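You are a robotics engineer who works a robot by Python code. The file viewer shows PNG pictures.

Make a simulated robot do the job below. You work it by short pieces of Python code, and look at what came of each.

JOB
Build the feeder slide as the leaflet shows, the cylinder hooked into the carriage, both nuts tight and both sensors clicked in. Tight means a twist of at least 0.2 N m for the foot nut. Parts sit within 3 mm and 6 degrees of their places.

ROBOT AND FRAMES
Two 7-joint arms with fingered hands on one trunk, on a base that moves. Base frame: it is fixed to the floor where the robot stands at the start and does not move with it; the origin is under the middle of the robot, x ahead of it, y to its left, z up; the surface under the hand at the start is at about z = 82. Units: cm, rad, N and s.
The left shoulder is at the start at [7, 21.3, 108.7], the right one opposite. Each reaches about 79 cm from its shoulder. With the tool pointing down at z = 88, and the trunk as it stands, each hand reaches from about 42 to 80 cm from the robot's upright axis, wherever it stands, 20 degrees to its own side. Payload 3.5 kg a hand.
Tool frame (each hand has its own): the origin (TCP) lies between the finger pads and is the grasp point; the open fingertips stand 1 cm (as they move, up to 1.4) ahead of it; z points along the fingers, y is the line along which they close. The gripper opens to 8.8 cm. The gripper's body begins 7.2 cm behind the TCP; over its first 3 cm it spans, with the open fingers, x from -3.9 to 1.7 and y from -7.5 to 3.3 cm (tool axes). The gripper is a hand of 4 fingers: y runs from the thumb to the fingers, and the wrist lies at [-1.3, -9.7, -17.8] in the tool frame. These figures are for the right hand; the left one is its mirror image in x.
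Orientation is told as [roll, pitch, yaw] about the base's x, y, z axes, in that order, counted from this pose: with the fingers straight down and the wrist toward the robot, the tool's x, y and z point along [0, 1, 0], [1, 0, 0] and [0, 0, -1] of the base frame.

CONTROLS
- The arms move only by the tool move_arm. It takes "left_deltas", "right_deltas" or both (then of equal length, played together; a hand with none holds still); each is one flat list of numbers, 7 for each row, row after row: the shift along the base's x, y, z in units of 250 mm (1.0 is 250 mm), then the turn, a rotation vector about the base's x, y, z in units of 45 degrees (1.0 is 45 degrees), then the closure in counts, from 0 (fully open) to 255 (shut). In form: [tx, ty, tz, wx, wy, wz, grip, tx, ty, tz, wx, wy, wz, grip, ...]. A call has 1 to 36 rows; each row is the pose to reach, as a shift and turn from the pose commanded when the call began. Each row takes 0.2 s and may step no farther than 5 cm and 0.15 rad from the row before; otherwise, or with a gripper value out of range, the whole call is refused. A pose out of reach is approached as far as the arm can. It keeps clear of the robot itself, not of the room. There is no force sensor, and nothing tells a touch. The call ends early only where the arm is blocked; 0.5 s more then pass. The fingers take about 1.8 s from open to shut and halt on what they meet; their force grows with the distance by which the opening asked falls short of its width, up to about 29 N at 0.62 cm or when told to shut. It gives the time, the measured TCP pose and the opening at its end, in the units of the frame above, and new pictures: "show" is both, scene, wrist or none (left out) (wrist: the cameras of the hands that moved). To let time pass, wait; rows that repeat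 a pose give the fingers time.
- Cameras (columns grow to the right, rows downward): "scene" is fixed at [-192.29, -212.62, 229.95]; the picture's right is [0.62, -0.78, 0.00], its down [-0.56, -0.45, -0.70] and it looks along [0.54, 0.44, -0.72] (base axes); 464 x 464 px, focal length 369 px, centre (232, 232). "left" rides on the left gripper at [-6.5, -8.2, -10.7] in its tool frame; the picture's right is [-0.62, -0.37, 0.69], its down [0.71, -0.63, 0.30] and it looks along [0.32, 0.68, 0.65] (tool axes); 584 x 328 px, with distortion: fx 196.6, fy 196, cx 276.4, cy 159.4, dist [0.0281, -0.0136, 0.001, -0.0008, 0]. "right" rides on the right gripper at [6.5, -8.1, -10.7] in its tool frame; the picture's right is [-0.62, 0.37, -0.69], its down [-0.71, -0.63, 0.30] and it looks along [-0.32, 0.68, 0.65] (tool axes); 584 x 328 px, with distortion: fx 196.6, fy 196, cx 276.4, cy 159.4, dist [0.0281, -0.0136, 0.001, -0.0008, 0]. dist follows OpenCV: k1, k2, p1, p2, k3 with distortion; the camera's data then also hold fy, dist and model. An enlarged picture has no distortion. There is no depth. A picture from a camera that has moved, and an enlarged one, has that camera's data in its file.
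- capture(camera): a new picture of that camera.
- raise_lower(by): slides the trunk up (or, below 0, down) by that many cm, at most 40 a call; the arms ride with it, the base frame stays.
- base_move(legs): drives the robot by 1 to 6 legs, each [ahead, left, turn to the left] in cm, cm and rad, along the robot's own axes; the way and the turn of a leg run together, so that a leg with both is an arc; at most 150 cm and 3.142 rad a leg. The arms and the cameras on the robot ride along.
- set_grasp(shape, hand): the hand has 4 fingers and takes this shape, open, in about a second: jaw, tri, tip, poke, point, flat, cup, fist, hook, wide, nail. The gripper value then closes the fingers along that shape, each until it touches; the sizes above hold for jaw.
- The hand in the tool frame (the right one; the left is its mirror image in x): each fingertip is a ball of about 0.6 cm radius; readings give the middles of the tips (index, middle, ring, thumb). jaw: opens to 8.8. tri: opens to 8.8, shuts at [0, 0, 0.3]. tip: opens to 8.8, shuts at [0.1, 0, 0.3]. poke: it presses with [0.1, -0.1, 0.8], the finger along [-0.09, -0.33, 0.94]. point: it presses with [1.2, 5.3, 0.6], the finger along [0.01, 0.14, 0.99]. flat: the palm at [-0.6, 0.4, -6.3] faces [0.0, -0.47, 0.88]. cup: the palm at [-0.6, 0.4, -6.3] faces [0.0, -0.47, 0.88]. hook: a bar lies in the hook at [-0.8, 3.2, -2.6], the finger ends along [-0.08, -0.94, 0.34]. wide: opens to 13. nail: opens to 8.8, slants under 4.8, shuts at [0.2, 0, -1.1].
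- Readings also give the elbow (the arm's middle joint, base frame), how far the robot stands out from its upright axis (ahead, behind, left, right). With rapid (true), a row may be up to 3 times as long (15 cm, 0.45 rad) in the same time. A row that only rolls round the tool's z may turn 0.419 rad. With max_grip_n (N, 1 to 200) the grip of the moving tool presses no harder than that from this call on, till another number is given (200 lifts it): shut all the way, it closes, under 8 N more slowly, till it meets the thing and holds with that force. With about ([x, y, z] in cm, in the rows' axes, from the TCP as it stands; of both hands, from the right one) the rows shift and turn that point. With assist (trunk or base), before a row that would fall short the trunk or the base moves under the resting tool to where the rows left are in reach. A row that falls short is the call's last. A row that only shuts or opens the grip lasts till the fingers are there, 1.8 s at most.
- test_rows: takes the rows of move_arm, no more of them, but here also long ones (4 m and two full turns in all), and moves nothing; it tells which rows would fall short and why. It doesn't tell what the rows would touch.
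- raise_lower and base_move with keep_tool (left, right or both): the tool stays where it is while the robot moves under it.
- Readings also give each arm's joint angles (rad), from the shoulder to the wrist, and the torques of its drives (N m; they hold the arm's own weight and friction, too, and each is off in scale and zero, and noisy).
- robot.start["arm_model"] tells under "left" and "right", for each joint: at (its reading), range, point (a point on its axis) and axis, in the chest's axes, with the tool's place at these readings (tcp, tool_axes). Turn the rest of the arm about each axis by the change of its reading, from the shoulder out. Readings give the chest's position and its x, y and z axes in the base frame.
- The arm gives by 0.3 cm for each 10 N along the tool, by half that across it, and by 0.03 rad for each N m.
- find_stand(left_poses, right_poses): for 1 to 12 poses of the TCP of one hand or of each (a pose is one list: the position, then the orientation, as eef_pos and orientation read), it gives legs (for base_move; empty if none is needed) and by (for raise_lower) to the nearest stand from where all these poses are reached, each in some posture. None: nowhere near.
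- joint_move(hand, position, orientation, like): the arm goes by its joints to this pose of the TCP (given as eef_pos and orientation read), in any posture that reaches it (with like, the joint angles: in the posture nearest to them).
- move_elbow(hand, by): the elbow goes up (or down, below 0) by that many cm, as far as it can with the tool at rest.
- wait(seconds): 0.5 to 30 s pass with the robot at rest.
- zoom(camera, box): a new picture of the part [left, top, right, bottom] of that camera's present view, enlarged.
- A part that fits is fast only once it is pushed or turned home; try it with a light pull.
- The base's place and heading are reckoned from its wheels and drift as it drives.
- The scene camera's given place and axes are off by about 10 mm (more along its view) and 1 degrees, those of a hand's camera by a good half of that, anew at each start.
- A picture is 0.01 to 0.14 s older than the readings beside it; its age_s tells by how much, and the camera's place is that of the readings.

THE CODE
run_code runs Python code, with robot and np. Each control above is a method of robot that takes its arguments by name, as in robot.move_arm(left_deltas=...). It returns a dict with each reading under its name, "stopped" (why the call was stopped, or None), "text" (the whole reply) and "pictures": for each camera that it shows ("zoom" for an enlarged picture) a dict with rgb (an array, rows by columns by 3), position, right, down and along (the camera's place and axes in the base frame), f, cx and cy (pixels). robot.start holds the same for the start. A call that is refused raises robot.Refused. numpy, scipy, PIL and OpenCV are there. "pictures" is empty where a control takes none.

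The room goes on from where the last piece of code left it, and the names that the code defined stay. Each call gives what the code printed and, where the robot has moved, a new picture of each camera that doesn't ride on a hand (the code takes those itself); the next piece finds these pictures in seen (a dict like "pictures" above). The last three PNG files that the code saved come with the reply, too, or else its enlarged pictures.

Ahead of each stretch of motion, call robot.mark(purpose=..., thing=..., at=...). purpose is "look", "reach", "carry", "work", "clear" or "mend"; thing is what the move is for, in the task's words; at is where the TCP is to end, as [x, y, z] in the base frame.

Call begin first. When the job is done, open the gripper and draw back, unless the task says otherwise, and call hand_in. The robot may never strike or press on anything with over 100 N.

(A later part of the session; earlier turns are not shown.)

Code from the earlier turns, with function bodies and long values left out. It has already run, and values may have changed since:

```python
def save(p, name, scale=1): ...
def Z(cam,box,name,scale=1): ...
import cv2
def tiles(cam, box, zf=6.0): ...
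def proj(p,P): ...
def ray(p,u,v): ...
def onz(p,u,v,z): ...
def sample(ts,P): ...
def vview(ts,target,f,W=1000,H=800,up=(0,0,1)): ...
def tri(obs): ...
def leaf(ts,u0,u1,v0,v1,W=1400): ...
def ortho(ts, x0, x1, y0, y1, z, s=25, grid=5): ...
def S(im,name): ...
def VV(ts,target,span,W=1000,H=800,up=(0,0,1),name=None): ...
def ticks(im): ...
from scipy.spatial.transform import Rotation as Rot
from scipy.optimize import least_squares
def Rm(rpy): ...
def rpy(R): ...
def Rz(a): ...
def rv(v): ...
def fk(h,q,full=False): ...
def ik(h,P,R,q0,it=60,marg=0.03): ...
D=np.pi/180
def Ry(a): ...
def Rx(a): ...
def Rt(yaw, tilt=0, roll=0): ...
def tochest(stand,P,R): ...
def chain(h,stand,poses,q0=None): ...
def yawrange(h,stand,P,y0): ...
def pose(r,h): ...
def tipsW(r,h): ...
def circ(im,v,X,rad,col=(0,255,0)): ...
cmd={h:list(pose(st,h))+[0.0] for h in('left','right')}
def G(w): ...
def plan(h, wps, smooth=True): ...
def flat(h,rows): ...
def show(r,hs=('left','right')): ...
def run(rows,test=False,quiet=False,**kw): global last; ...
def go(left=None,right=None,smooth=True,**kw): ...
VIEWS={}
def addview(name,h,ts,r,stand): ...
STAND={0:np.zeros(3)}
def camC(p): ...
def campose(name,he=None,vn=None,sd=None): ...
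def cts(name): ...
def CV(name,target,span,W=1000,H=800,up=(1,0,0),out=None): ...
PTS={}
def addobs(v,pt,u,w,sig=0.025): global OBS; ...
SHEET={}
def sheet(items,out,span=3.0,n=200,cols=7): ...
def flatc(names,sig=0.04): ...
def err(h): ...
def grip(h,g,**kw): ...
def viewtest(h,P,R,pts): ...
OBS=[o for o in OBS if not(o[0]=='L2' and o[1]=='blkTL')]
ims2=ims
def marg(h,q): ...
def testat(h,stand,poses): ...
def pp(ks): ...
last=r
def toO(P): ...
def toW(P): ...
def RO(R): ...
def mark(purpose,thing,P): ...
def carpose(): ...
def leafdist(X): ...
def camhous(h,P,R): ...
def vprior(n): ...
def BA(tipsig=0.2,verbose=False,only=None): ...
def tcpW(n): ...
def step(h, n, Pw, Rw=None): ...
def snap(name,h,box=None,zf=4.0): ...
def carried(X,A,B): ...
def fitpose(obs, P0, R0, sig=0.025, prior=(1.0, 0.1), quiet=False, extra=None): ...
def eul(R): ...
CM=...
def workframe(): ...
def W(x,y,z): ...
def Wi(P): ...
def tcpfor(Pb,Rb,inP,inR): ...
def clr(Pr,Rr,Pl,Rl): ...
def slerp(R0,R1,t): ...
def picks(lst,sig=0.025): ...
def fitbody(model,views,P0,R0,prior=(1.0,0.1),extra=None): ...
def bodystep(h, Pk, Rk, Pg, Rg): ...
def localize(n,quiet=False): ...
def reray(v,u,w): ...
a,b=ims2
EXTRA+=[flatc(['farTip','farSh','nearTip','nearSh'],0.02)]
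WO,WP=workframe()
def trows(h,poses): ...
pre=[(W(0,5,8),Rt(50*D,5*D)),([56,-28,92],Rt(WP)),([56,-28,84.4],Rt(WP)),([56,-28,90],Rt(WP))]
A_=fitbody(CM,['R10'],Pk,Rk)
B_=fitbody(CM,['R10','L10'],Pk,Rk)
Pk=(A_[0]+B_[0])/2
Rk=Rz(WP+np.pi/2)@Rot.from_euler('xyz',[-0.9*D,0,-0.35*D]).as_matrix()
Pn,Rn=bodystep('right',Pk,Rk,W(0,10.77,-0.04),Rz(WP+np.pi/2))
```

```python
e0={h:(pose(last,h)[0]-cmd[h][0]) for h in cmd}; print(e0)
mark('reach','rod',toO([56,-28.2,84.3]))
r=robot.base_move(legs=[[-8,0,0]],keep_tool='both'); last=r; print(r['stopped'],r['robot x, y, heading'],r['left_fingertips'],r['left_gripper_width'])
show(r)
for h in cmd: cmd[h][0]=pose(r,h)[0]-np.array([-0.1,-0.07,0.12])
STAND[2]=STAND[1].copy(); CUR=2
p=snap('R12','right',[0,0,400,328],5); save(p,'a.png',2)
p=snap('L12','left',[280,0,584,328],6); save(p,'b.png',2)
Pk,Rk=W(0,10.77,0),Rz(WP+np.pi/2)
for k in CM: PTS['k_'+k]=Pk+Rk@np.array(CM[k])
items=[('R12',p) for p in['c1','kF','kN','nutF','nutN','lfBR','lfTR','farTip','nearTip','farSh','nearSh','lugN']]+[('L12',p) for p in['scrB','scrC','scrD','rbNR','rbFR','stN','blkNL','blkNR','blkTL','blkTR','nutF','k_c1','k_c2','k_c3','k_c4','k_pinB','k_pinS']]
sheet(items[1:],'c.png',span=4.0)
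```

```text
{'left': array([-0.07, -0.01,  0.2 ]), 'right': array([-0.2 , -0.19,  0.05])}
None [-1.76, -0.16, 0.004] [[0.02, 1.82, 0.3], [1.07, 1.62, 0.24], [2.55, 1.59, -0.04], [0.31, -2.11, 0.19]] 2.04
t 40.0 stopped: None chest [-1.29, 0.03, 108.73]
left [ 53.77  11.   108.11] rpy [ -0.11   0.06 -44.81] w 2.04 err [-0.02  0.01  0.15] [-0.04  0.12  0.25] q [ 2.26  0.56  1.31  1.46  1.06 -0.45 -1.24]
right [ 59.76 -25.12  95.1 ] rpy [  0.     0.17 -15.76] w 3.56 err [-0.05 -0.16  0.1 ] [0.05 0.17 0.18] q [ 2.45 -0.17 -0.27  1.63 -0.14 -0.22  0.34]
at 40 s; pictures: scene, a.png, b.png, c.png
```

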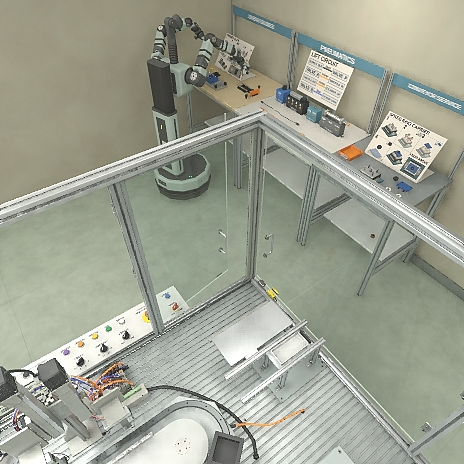

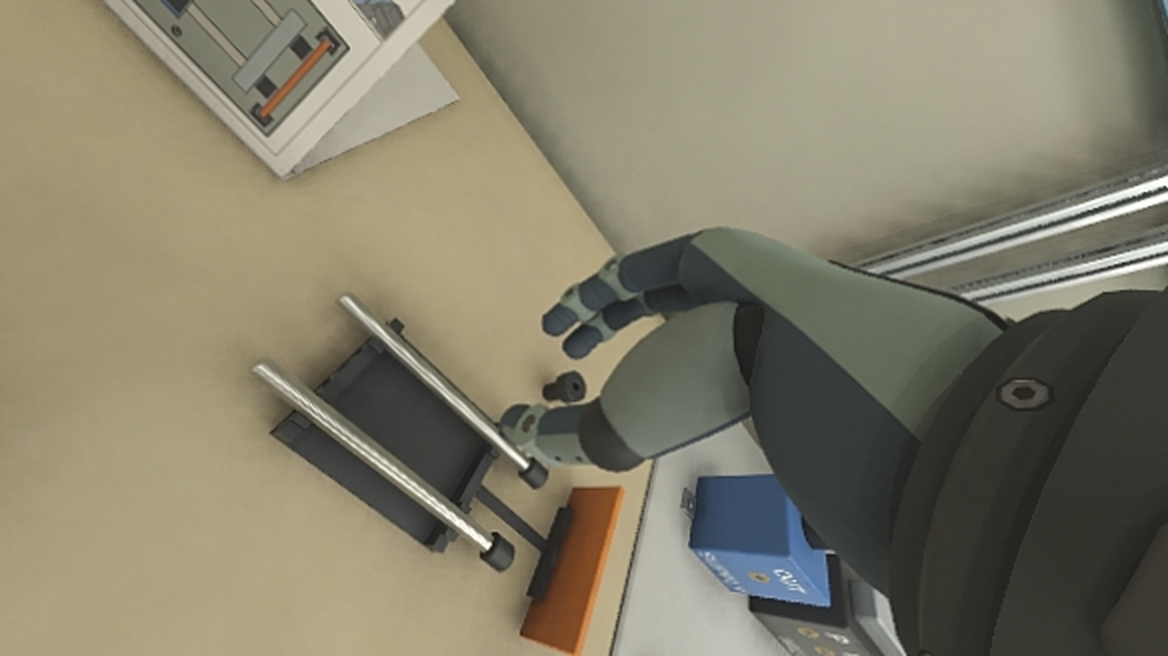

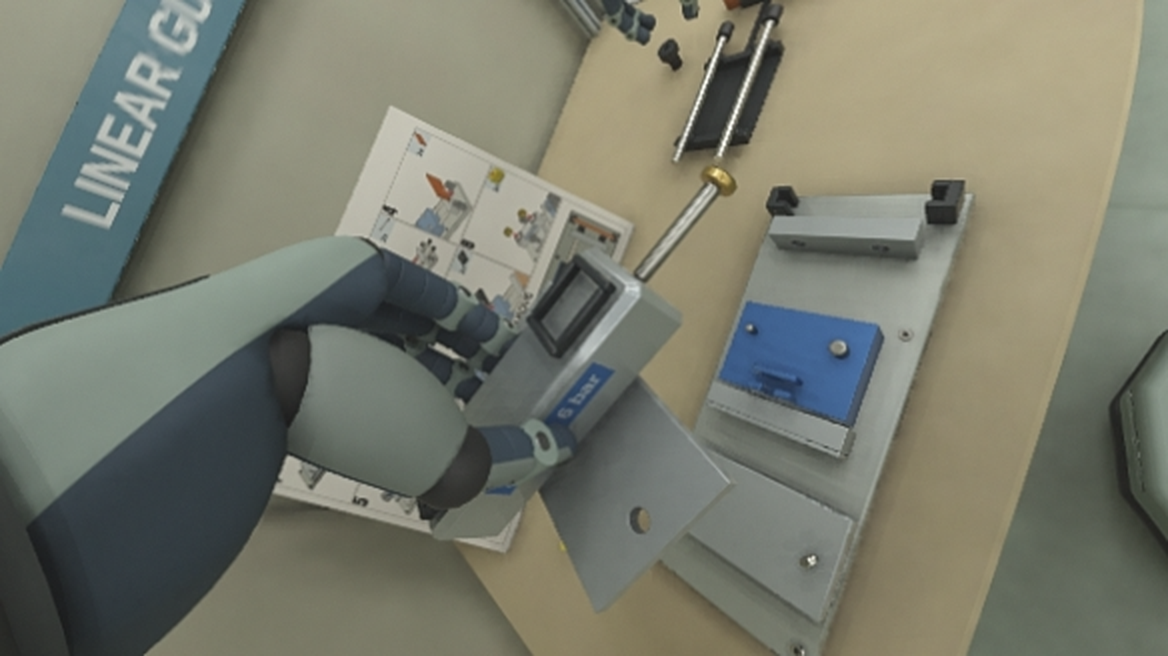

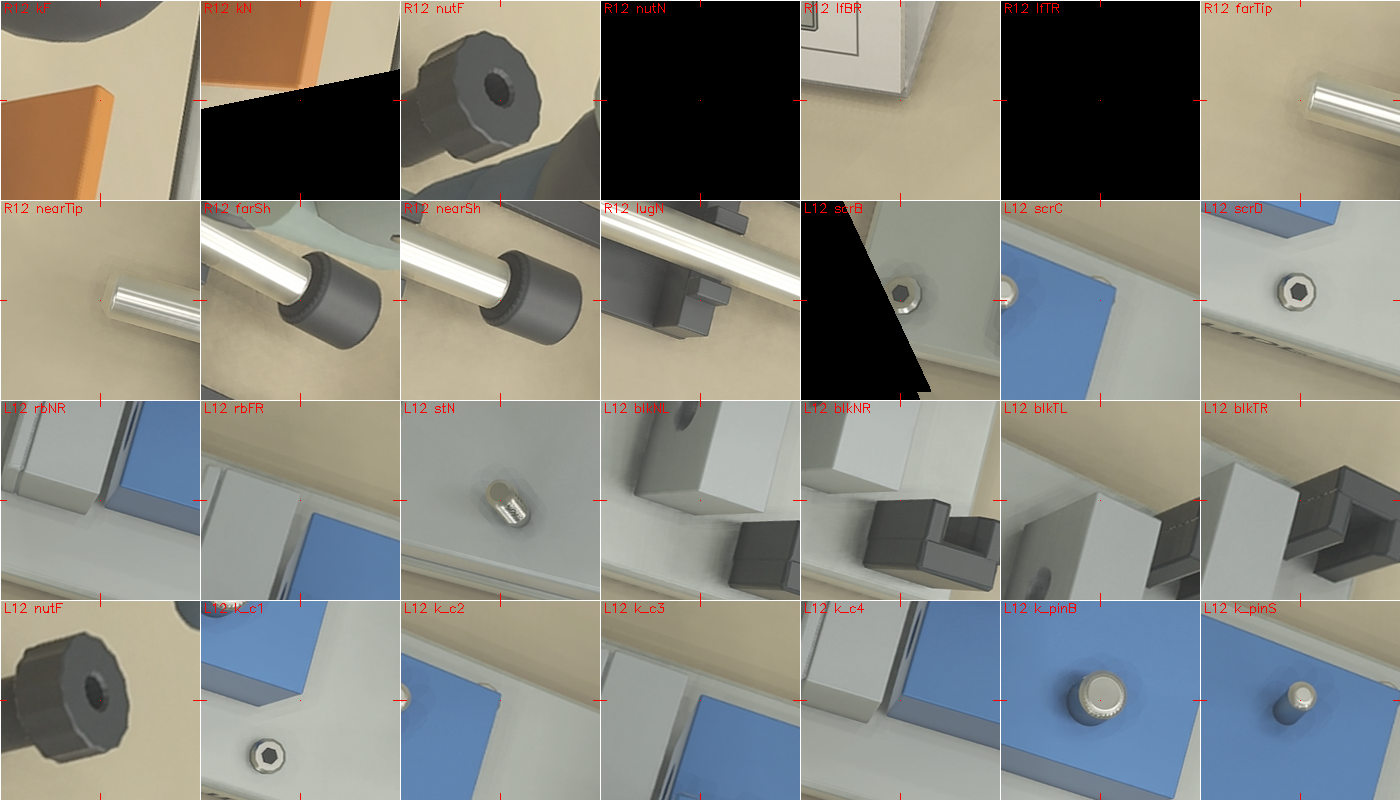

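```python
picks([(98,86),(300,88),(499,88),(901,96),(900,293),(1298,292),(99,491),(299,492),(499,490),(701,493),(899,491),(1099,492),(1298,492),(97,692),(302,694),(501,694),(701,695),(902,696),(1104,692),(1303,694)])
picks([(1308,97),(108,299),(689,284)],sig=0.06)
PTS['farHd']=PTS['farSh']+0.8*(PTS['farSh']-PTS['farTip'])/15.9; PTS['nearHd']=PTS['nearSh']+0.8*(PTS['nearSh']-PTS['nearTip'])/15.9
addobs(ims2[0],'farHd',1150,69,0.03);addobs(ims2[1],'farHd',1125,113,0.03);addobs(ims2[0],'nearHd',1172,359,0.03);addobs(ims2[1],'nearHd',1186,337,0.03)
addobs(SHEET[(1,1)][0],'farHd',130,100,0.03);addobs(SHEET[(1,2)][0],'nearHd',131,97,0.03)
EXTRA+=[flatc(['farTip','farHd','nearHd'],0.02)]
BA(); WO,WP=workframe(); print(WO,WP/D); pp(['farTip','farSh','farHd','nearTip','nearSh','nearHd','lugN'])
flatz=lambda P,R:np.r_[R[2,:2]/0.001,(P[2]-WO[2]-0.02)/0.04]
Pk,Rk=fitbody(CM,['L12'],Pk,Rk,extra=flatz); print(Wi(Pk),eul(Rz(WP+np.pi/2).T@Rk))
print(tcpW('R12')[0]-toW(cmd['right'][0]),Rot.from_matrix(RO(tcpW('R12')[1])@cmd['right'][1].T).as_rotvec()/D)
```

```text
cost 97.4 rms 0.03 tipz -0.28 bad []
left [ 0.61 -0.03  0.4 ] [-0.3   0.87 -0.14] sd [0.14 0.07 0.1 ]
right [-0.17  0.49 -0.51] [-0.24 -0.02 -0.22] sd [0.12 0.1  0.1 ]
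stand 1 [ 0.21 -0.  ] -0.03
stand 2 [0.01 0.09] -0.12
[48.37 -6.07 86.91] -15.931771571037029
farTip [ 64.14 -18.59  84.04]; farSh [ 59.78 -33.82  84.04]; farHd [ 59.62 -34.62  84.03]; nearTip [ 59.12 -17.13  84.04]; nearSh [ 54.81 -32.4   84.04]; nearHd [ 54.61 -33.19  84.02]; lugN [ 54.96 -29.43  83.83]
fit res [0.02 0.01 0.01 0.03 0.05 0.03] sd [0.01 0.01 0.03] [0.06 0.06 0.13]
[-0.03 10.7   0.02] [ 0.01 -0.    0.19]
[-0.02  0.    0.17] [0.09 0.13 0.23]
at 40 s; pictures: none, as the robot has not moved
```

```python
def rodgrasp(nm):
    a=PTS[nm+'Tip']-PTS[nm+'Hd']; a[2]=0; a/=np.linalg.norm(a); yaw=np.arctan2(-a[0],a[1])
    return PTS[nm+'Hd']+a*(0.8+4.4)+[0,0,0.27],yaw
Pg,yw=rodgrasp('near'); print(Pg,yw/D)
Pn,Rn=step('right','R12',Pg,Rt(yw))
mark('reach','rod',Pn)
r=go(right=[(Pn+[0,0,4],Rn,G(3.0),2.5),(Pn,None,None,1.3)]); print(r['right_fingertips'])
p=snap('R13','right',[0,0,400,328],5)
v=CV('R13',Pg+[0.8,3,0],20,1200,800,up=(0.96,-0.28,0)); im=v['rgb'].copy()
P,R=tcpW('R13')
for t in np.array(r['right_fingertips'])[[0,1,3]]: circ(im,v,P+R@t,0.6); print(Rz(yw).T@(P+R@t-Pg+[0,0,.27]))
for k in('nearTip','nearSh','farTip'): circ(im,v,PTS[k],0.5,(255,0,0))
circ(im,v,PTS['nearHd'],0.78,(255,0,0))
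S(ticks(im),'a.png'); v13=v
```

```text
[ 56.02 -28.18  84.29] -15.704659048177462
t 42.3 stopped: None chest [-1.33, 0.02, 108.73]
right [ 56.02 -28.24  84.31] rpy [  0.11   0.11 -15.64] w 2.78 err [-0.06 -0.08  0.18] [0.23 0.21 0.17] q [ 2.27 -0.1  -0.29  1.78 -0.13  0.13  0.28]
[[0.68, 2.08, 0.4], [-0.82, 2.12, 0.28], [-2.01, -0.64, -4.68], [-0.01, -2.24, 0.25]]
[ 2.    0.61 -0.11]
[ 2.04 -0.89  0.  ]
[-2.32 -0.07  0.04]
at 42 s; pictures: scene, a.png
```

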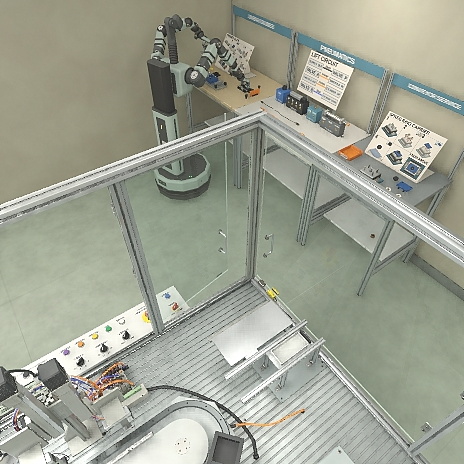

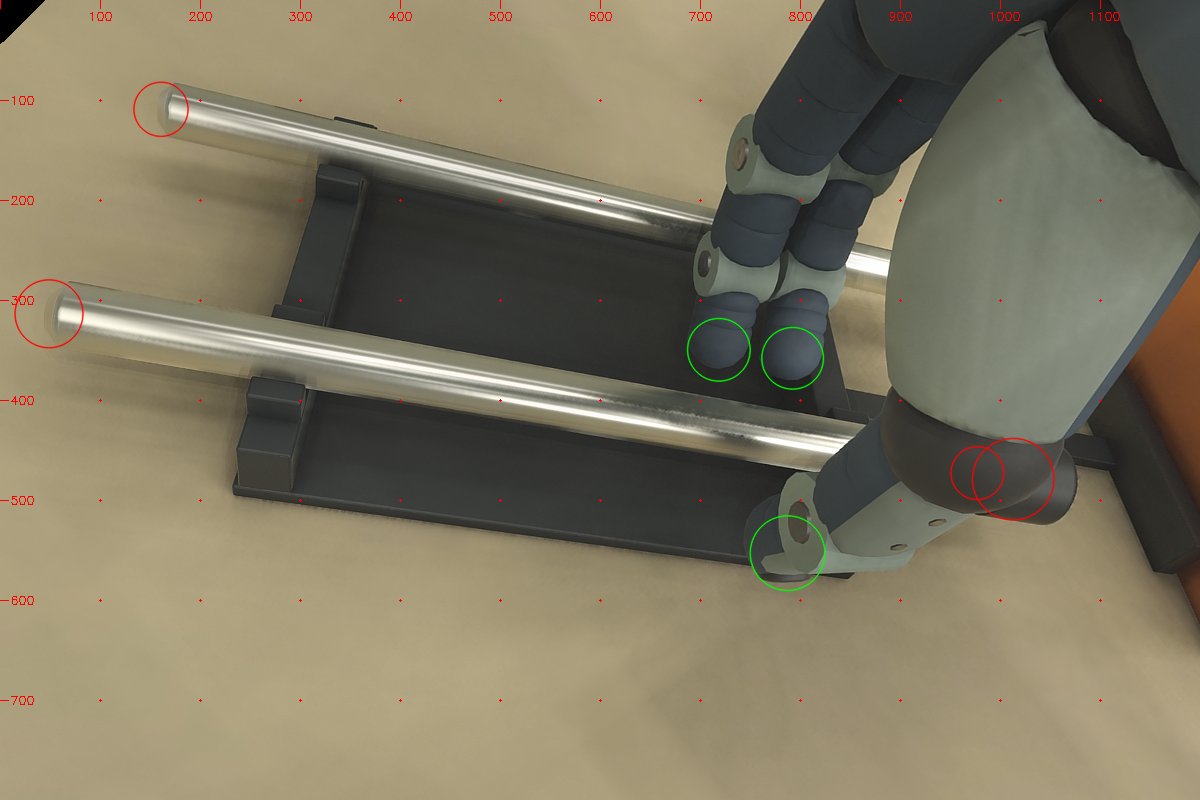

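```python
r=grip('right',255,max_grip_n=20)
P0=cmd['right'][0].copy()
mark('carry','rod',toO(W(2.6,-13,-1.3)))
r=go(right=[(P0+[0,0,1.2],None,None,0.7),(P0+[-0.5,0,3.5],None,None,1.5)]); print(r['right_fingertips'],r['right_gripper_width'])
p=snap('R14','right',[0,0,400,328],5)
p=snap('L14','left',[280,0,480,200],6)
P14,R14=tcpW('R14'); P13,R13=tcpW('R13'); c13=lambda X:carried(X,(P13,R13),(P14,R14))
v=CV('R14',c13(Pg+[0.8,3,0]),20,1200,600,up=(0.96,-0.28,0)); im=v['rgb'].copy(); v14=v
for t in np.array(r['right_fingertips'])[[0,1,3]]: circ(im,v,P14+R14@t,0.6)
for k in('nearTip','nearSh'): circ(im,v,c13(PTS[k]),0.5,(255,0,0))
circ(im,v,c13(PTS['nearHd']),0.78,(255,0,0))
v=CV('L14',c13(Pg+[0.8,3,0]),20,1200,600,up=(0.96,-0.28,0)); im2=v['rgb'].copy(); vl14=v
for k in('nearTip','nearSh'): circ(im2,v,c13(PTS[k]),0.5,(255,0,0))
S(ticks(np.vstack([im,im2])),'a.png')
```

```text
t 43.8 stopped: None chest [-1.26, 0.0, 108.73]
right [ 56.07 -28.3   84.32] rpy [  0.     0.   -15.76] w 0.12 err [-0.01 -0.14  0.19] [0.09 0.13 0.06] q [ 2.27 -0.1  -0.29  1.78 -0.13  0.13  0.28]
[[0.76, 0.44, 0.35], [-0.61, 0.51, 0.42], [-2.01, -0.64, -4.68], [-0.03, -1.28, 0.29]]
t 45.2 stopped: None chest [-1.32, 0.01, 108.73]
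right [ 55.52 -28.14  87.71] rpy [ -0.06   0.23 -15.64] w 0.14 err [-0.06  0.02  0.08] [0.1  0.36 0.17] q [ 2.38 -0.11 -0.3   1.83 -0.15  0.07  0.27]
[[0.9, 0.21, 0.39], [-0.95, 0.51, 0.27], [-2.15, -0.57, -5.48], [-0.23, -1.17, 0.32]] 0.14
at 45 s; pictures: scene, a.png
```

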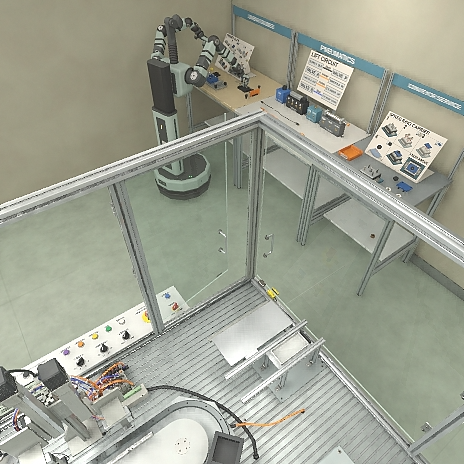

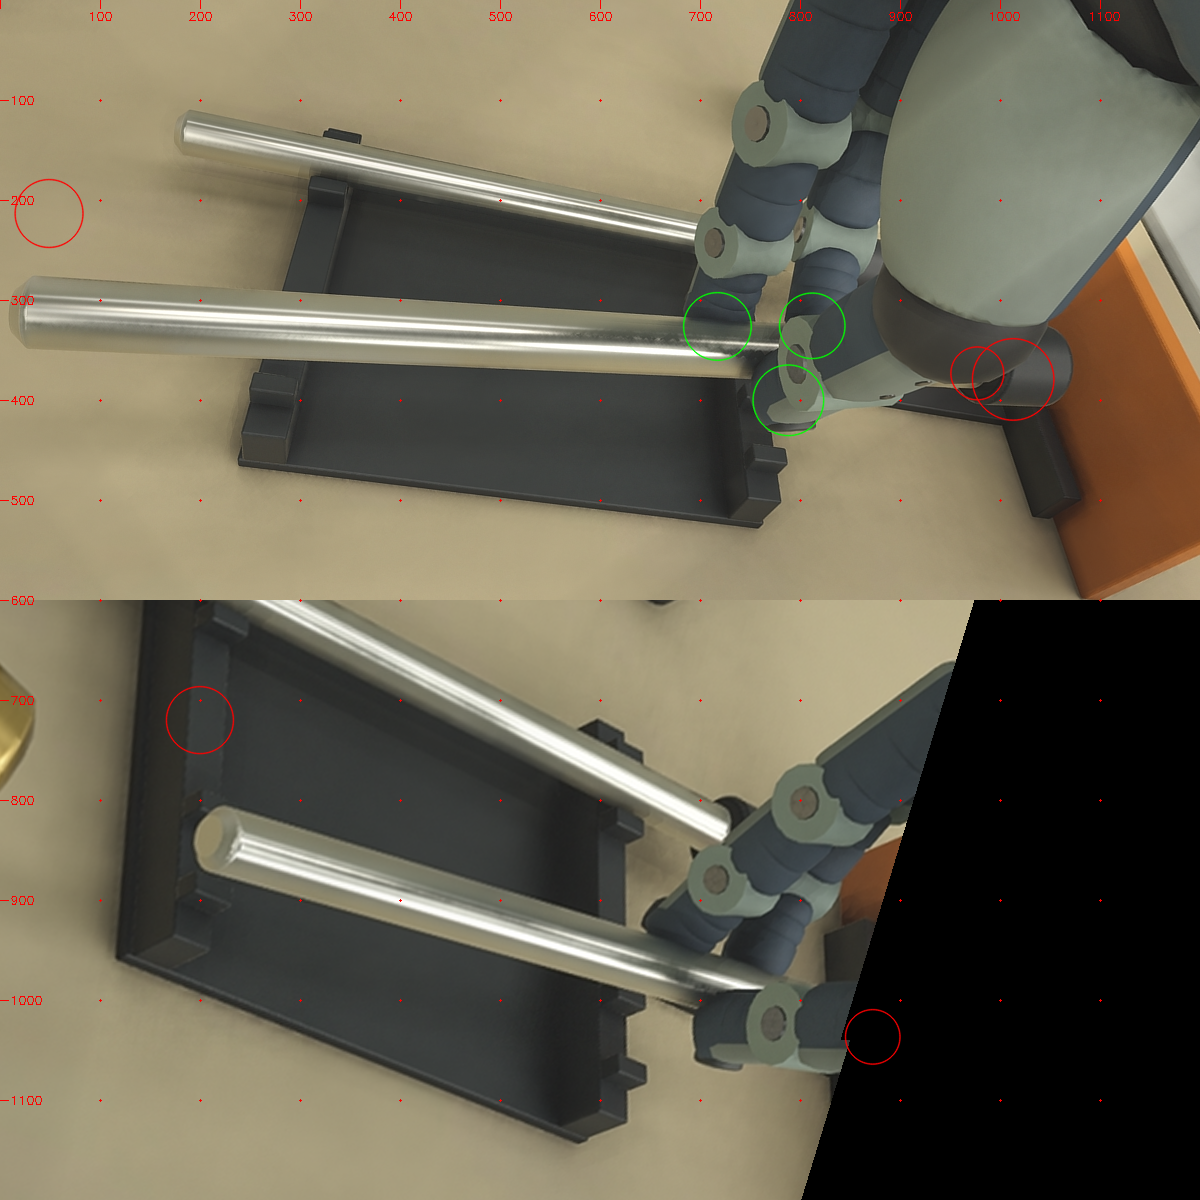

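```python
addobs(v14,'farTip',181,132,0.05); addobs(v13,'farTip',163,108,0.05)
def fitrod(pts,lines,P0,a0,prior=(1,0.2),extra=None,quiet=False):
    # pts: (view,u,v,s) point on the axis s cm behind the tip ; lines: (view,u,v) on the axis' picture
    def unpack(x):
        a=rv(x[3:])@a0; return P0+x[:3],a
    def res(x):
        P,a=unpack(x); out=[np.cross(P-a*s-v['position'],ray(v,u,w))/sg for v,u,w,s,sg in pts]
        for v,u,w in lines:
            n=np.cross(ray(v,u,w),a); out.append([(P-v['position'])@n/np.linalg.norm(n)/0.02])
        out+=[x[:3]/prior[0],x[3:]/prior[1]]
        if extra: out.append(np.atleast_1d(extra(P,a)))
        return np.concatenate(out)
    s=least_squares(res,np.zeros(6)); sd=np.sqrt(np.diag(np.linalg.inv(s.jac.T@s.jac)))
    if not quiet: print('cost',round(s.cost,1),'sd',sd[:3],sd[3:]/D)
    return unpack(s.x)
a0=PTS['nearTip']-PTS['nearSh']; a0/=np.linalg.norm(a0)
T,a=fitrod([(v14,18,312,0,0.04),(vl14,213,242,0,0.08),(v14,1030,366,16.7,0.15)],[(v14,100,316),(v14,650,343),(vl14,300,262),(vl14,620,352)],c13(PTS['nearTip']),a0)
print(T,a,'in tool',R14.T@(T-P14),R14.T@a); t_=R14.T@(T-P14); a_=R14.T@a; print('at x=0',t_-a_*t_[0]/a_[0])
TSs=tiles('scene',[225,70,265,105]); v=VV(TSs,T-a*8+[0,0,1],25,900,600); S(v,'a.png')
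```

```text
cost 5.6 sd [0.06 0.04 0.08] [ 2.51 11.2   0.47]
[ 56.72 -16.86  87.67] [ 0.15  0.99 -0.01] in tool [11.22 -1.86  0.1 ] [ 0.99 -0.13  0.01]
at x=0 [ 0.   -0.44 -0.05]
at 45 s; pictures: a.png
```

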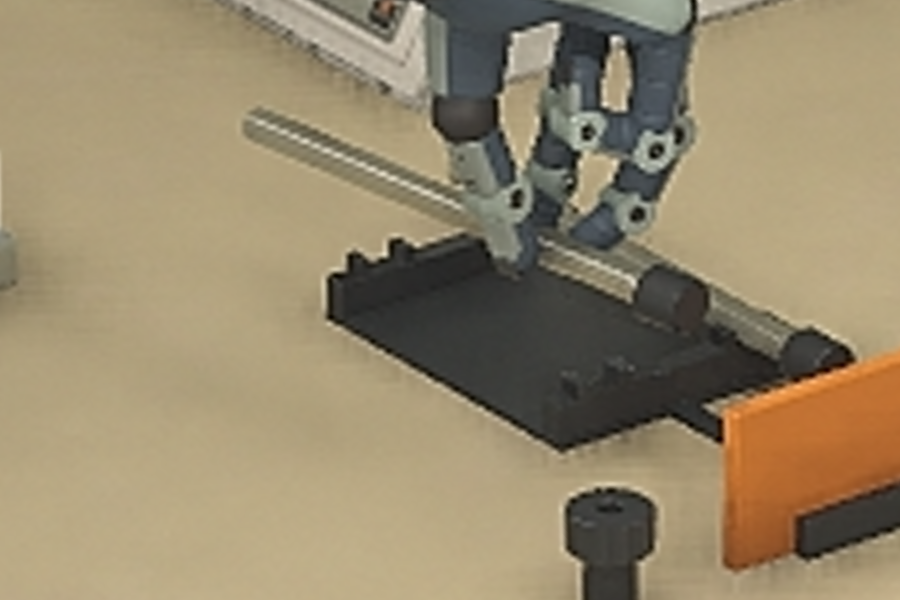

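```python
def align(a,b):
    c=np.cross(a,b); s=np.linalg.norm(c)
    return np.eye(3) if s<1e-9 else rv(c/s*np.arctan2(s,a@b))
def rodtool(t_,a_,tip,tilt):
    R=Rt(WP,tilt)@align(a_,np.array([1.,0,0])); return W(*tip)-R@t_,R
HZ=-1.55; HX=2.61
ps=[rodtool(t_,a_,tp,tl*D) for tp,tl in(((6,-6.5,1.2),12),((HX,-4.5,-0.6),25),((HX,-1.2,HZ),28),((HX,9.3,HZ),28))]
wps=[step('right','R14',P,R)+(None,sp) for (P,R),sp in zip(ps,(2.5,2,1.2,2))]
t=go(right=wps,test=True)
if 'every row' in t['text']:
    mark('carry','rod',wps[2][0])
    r=go(right=wps[:3]); print(r['right_fingertips'],r['right_gripper_width'])
def look(i,Yc=-4,span=18,X=None):
    global vr,vl
    X=HX if X is None else X
    snap('R%d'%i,'right',[0,0,400,328],5); snap('L%d'%i,'left',[300,0,560,260],6)
    up=Rz(WP)@[1,0,0]
    vr=CV('R%d'%i,W(X,Yc,HZ),span,1300,600,up=up); vl=CV('L%d'%i,W(X,Yc,HZ),span,1300,600,up=up)
    ims=[]
    for v in(vr,vl):
        im=v['rgb'].copy()
        for k in('blkTL','blkTR','blkNL','blkNR','scrC','scrD','postTL','postTR','hoF'): circ(im,v,PTS[k],0.06,(255,0,0))
        uv,z=proj(v,np.array([W(X,y,HZ) for y in np.arange(-18,16,1.)]))
        for q,zz in zip(uv,z):
            if zz>1: cv2.circle(im,(int(q[0]),int(q[1])),1,(0,255,0),-1)
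        ims.append(im)
    S(ticks(np.vstack(ims)),'a.png')
look(15,-3,20)
```

```text
16 rows; every row is in reach
right fingertips at the last pose, as now bent (base frame): [[51.3, -8.2, 85.4], [50.8, -10.0, 85.5], [46.9, -10.0, 90.0], [49.7, -8.7, 84.8]]
t 48.5 stopped: None chest [-1.26, 0.04, 108.94]
right [ 47.81 -19.    85.48] rpy [  4.81 -27.73 -24.01] w 0.03 err [-0.12 -0.    0.11] [0.23 0.23 0.21] q [ 2.15 -0.28  0.38  2.27  1.28  0.75  1.43]
[[0.77, 0.1, 0.29], [-1.01, 0.41, 0.15], [-2.1, -0.46, -5.52], [-0.13, -1.27, 0.16]] 0.03
at 48 s; pictures: scene, a.png
```

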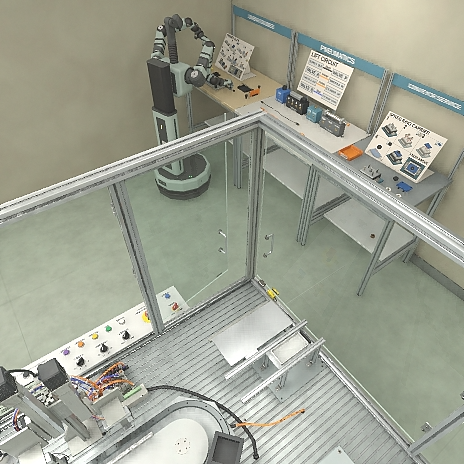

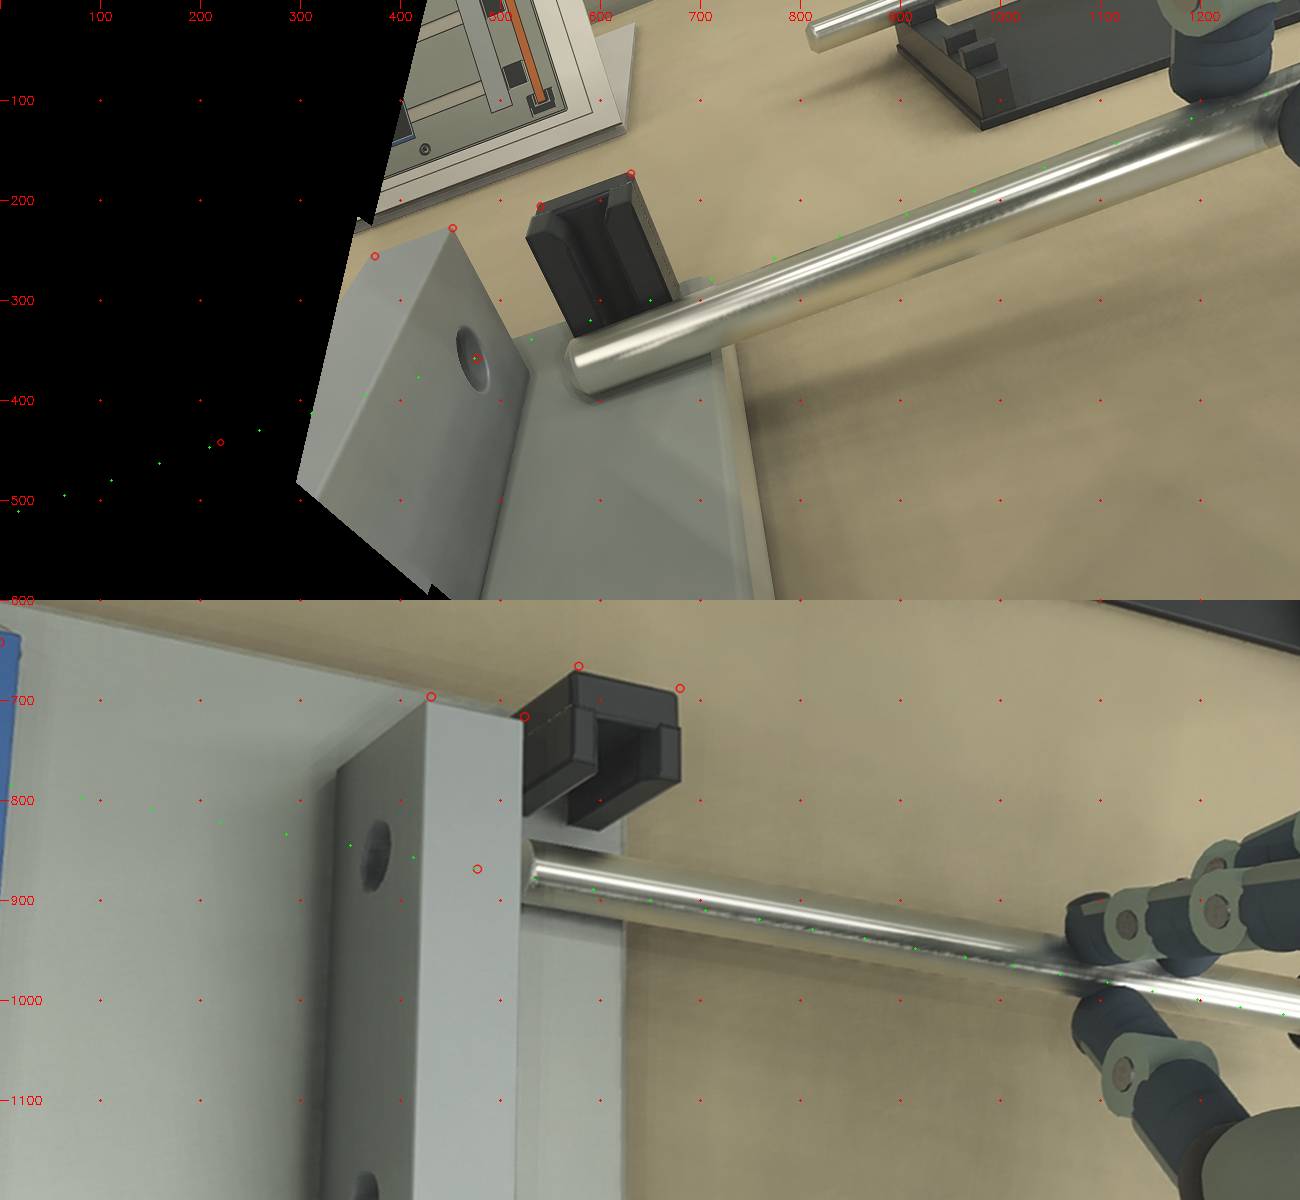

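```python
PTS['hiF']=W(HX,1.54,HZ)
for k,p in dict(blkTR=(452,229),postTR=(631,174),postTL=(541,206),hoF=(473,359),lfBR=(624,124)).items(): addobs(vr,k,*p)
for k,p in dict(blkTL=(427,101),blkTR=(523,119),postTL=(577,71),postTR=(678,93)).items(): addobs(vl,k,*p)
localize('R15');localize('L15')
print(Wi(PTS['hoF']),Wi(PTS['postTL']))
def strip(n,X,y0=-15,y1=9,sx=55,sy=110,half=1.3):
    o,C=campose(n); d=Wi(o)-[X,0,HZ]; d[1]=0; d/=np.linalg.norm(d)
    e=np.array([d[2],0,-d[0]])   # across the line of sight; + is far/up
    u,v=np.meshgrid(np.arange(int((y1-y0)*sx)),np.arange(int(2*half*sy)))
    Q=np.array([X,0,HZ])+(y1-u/sx)[...,None]*[0,1,0]+(half-v/sy)[...,None]*e
    im=np.ascontiguousarray(sample(cts(n),WO+Q@Rz(WP).T))
    for y in range(int(y0)+1,int(y1)):
        x=int((y1-y)*sx); cv2.putText(im,str(y),(x-6,12),0,0.4,(255,0,0),1)
        for t in(-0.5,0,0.5): cv2.line(im,(x-4,int((half-t)*sy)),(x+4,int((half-t)*sy)),(255,0,0),1)
    return im,dict(n=n,X=X,y1=y1,sx=sx,sy=sy,half=half,e=e,o=o)
def strips(i,X,out='a.png',**kw):
    global ST
    a=[strip(h+str(i),X,**kw) for h in 'RL']; ST=[b for _,b in a]; S(np.vstack([b for b,_ in a]),out); print([s['e'] for s in ST],a[0][0].shape)
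def sray(x,y):
    Hh=int(2*ST[0]['half']*ST[0]['sy']); s=ST[int(y//Hh)]; y=y%Hh
    Q=np.array([s['X'],s['y1']-x/s['sx'],HZ])+(s['half']-y/s['sy'])*s['e']; d=W(*Q)-s['o']
    return s['o'],d/np.linalg.norm(d)
def rodfit(lines,tips,T0,a0,rad=None):
    # lines: (x,y_top,y_bottom) edges in the strips; tips: (x,y,s)
    L=[(sray(x,a),sray(x,b)) for x,a,b in lines]; Tp=[(sray(x,y),s) for x,y,s in tips]
    def res(x):
        P=T0+x[:3]; a=rv(x[3:6])@a0; out=[]
        for r1,r2 in L:
            ds=[]
            for o,d in(r1,r2):
                n=np.cross(d,a); ds.append((P-o)@n/np.linalg.norm(n))
            out+=[(ds[0]+ds[1])/2/0.015,(abs(ds[0]-ds[1])-x[6])/0.03]
        for (o,d),s in Tp: out+=list(np.cross(P-a*s-o,d)/0.06)
        out+=list(x[:3]/1)+list(x[3:6]/0.2)+[(x[6]-1.0)/0.03]
        return np.array(out)
    s=least_squares(res,np.r_[np.zeros(6),1.0]); x=s.x; sd=np.sqrt(np.diag(np.linalg.inv(s.jac.T@s.jac)))
    T,a=T0+x[:3],rv(x[3:6])@a0; aw=Rz(WP).T@a
    print('cost',round(s.cost,1),'dia',round(x[6],2),'sd',sd[:3],'tip',Wi(T),'dir deg (x,z)',np.arcsin(aw[[0,2]])/D,'grip at',Wi(T-11.2*a))
    return T,a
strips(15,HX,y0=-14,y1=3,sx=75,half=1.6)
```

```text
R15 res [0.01 0.   0.02 0.04 0.03] [ 0.07 -0.02 -0.  ]
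L15 res [0.03 0.03 0.02 0.01] [ 0.04 -0.03  0.01]
[ 2.61 -0.03 -1.55] [ 5.77 -1.2  -0.6 ]
[array([0.46, 0.  , 0.89]), array([0.93, 0.  , 0.36])] (352, 1275, 3)
at 48 s; pictures: a.png
```

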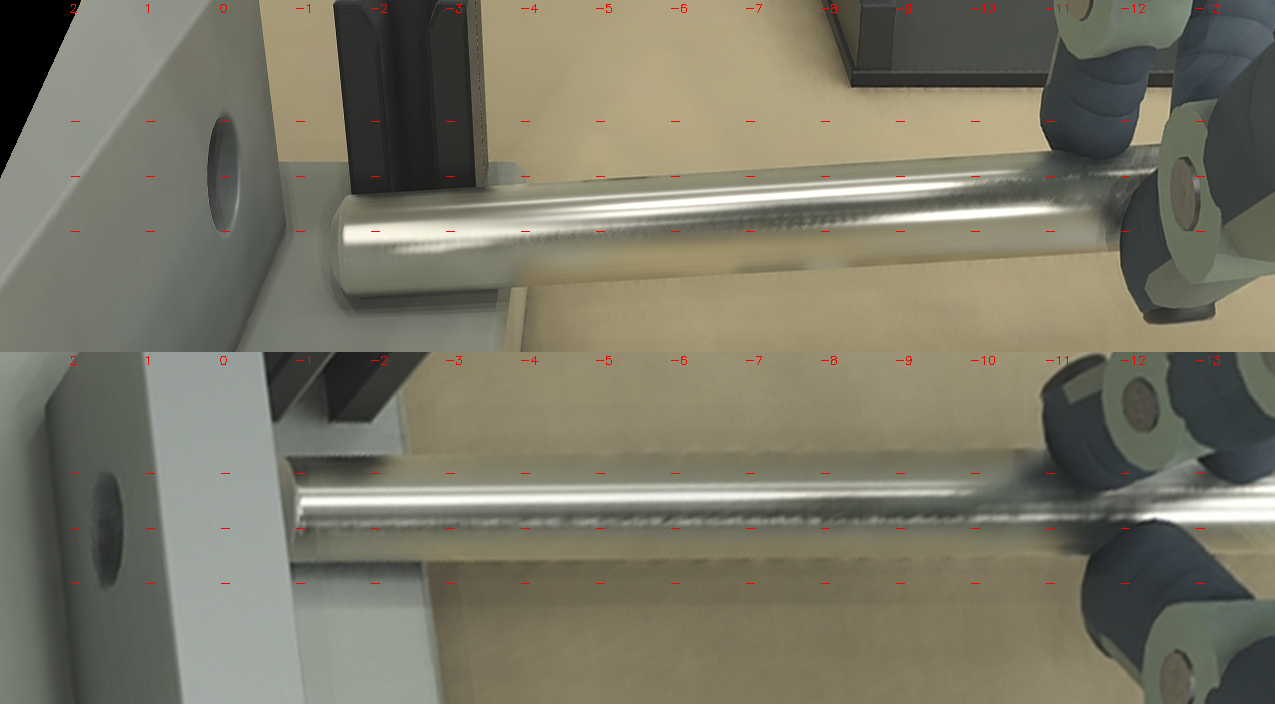

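```python
T,a=rodfit([(400,193,294),(700,175,277),(1000,156,258),(330,457,562),(700,453,561),(1000,450,558)],[(335,247,0)],W(HX,-1.2,HZ),Rz(WP)@[0,1,0])
P,R=tcpW('R15'); print('tool',R.T@(T-P),R.T@a,'hand off cmd',P-toW(cmd['right'][0]))
def rodmove(T,a,tip):
    A=align(a,Rz(WP)@[0,1,0]); return bodystep('right',T,np.eye(3),W(*tip),A)
Pn,Rn=rodmove(T,a,(HX,-0.5,HZ))
mark('carry','rod',Pn)
r=go(right=[(Pn,Rn,None,0.4,0.03)]); print(r['right_fingertips'],r['right_gripper_width'])
def look(i,X,**kw):
    snap('R%d'%i,'right',[0,0,330,260],5); snap('L%d'%i,'left',[340,20,540,230],6)
    for h in 'RL':
        prev=[n for n in VIEWS if n[0]==h and n in {o[0] for o in OBS}][-1]
        if h=='L' and VIEWS[prev]['stand']==CUR: pass
    strips(i,X,**kw)
look(16,HX,y0=-13,y1=4,sx=75,half=1.6)
```

```text
cost 1.4 dia 0.99 sd [0.03 0.06 0.03] tip [ 3.2  -1.17 -2.64] dir deg (x,z) [ 0.88 -3.2 ] grip at [  3.03 -12.35  -2.02]
tool [11.28 -1.87  1.38] [ 0.99 -0.14  0.07] hand off cmd [-0.05 -0.03  0.16]
t 49.7 stopped: None chest [-1.27, 0.05, 108.94]
right [ 47.69 -18.32  86.  ] rpy [  8.54 -27.44 -24.98] w 0.02 err [-0.   -0.04  0.18] [ 0.27 -0.01  0.09] q [ 2.16 -0.28  0.39  2.29  1.28  0.78  1.49]
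[[0.74, -0.26, 0.24], [-0.99, -0.08, 0.0], [-2.14, -0.32, -5.53], [-0.12, 0.03, -0.1]] 0.02
[array([0.49, 0.  , 0.87]), array([0.93, 0.  , 0.36])] (352, 1275, 3)
at 50 s; pictures: scene, a.png
```

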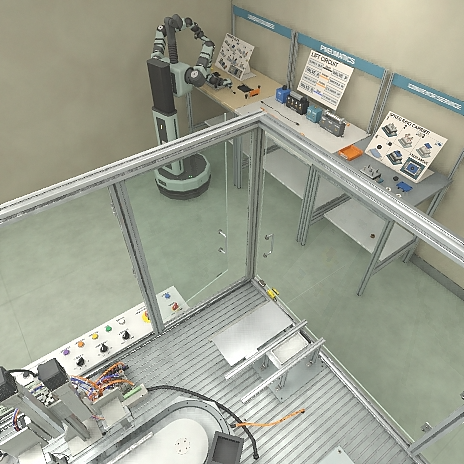

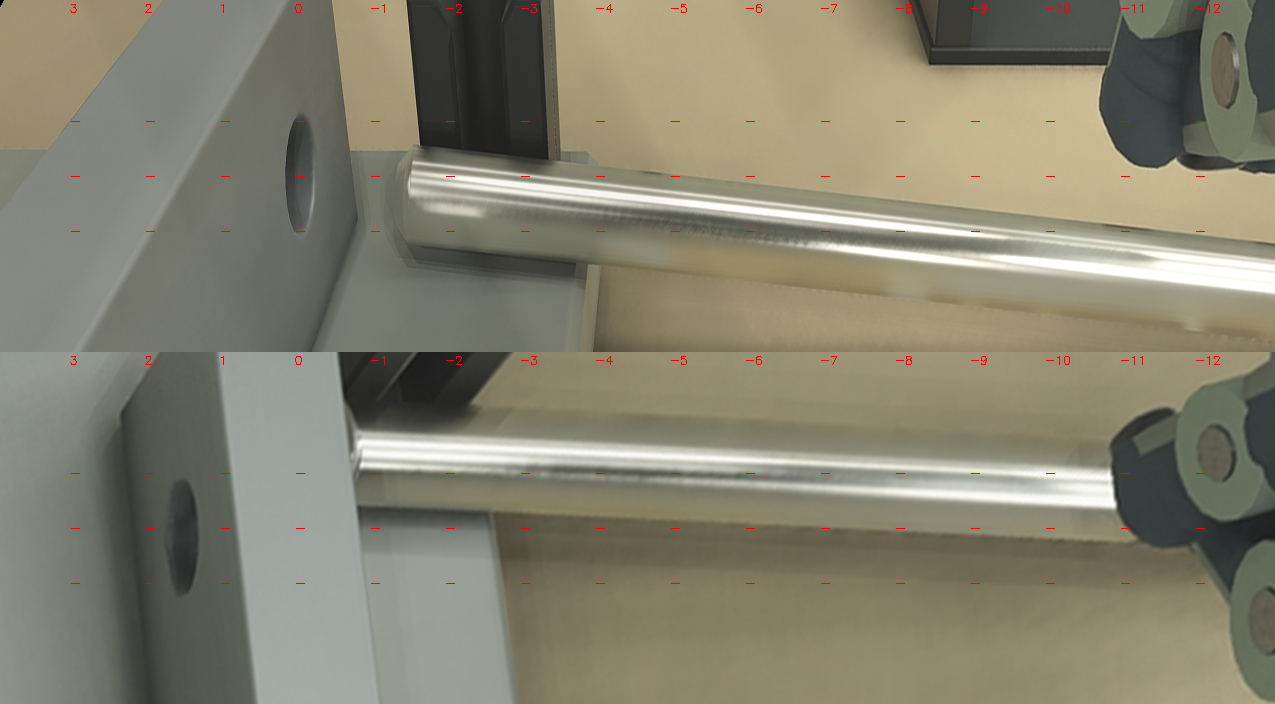

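```python
p=snap('R16','right',None,4); save(p,'b.png',2)
snap('L16','left',[300,0,560,260],6)
up=Rz(WP)@[1,0,0]
vr=CV('R16',W(2.6,-9,-2.5),26,1300,600,up=(0,0,1)); vl=CV('L16',W(2.6,-7,-2.5),22,1300,600,up=up)
S(ticks(np.vstack([vr['rgb'],vl['rgb']])),'a.png')
TSs=tiles('scene',[215,70,255,105]); v=VV(TSs,W(2.6,-9,0),30,900,600); S(v,'c.png')
```

```text
at 50 s; pictures: b.png, a.png, c.png
```

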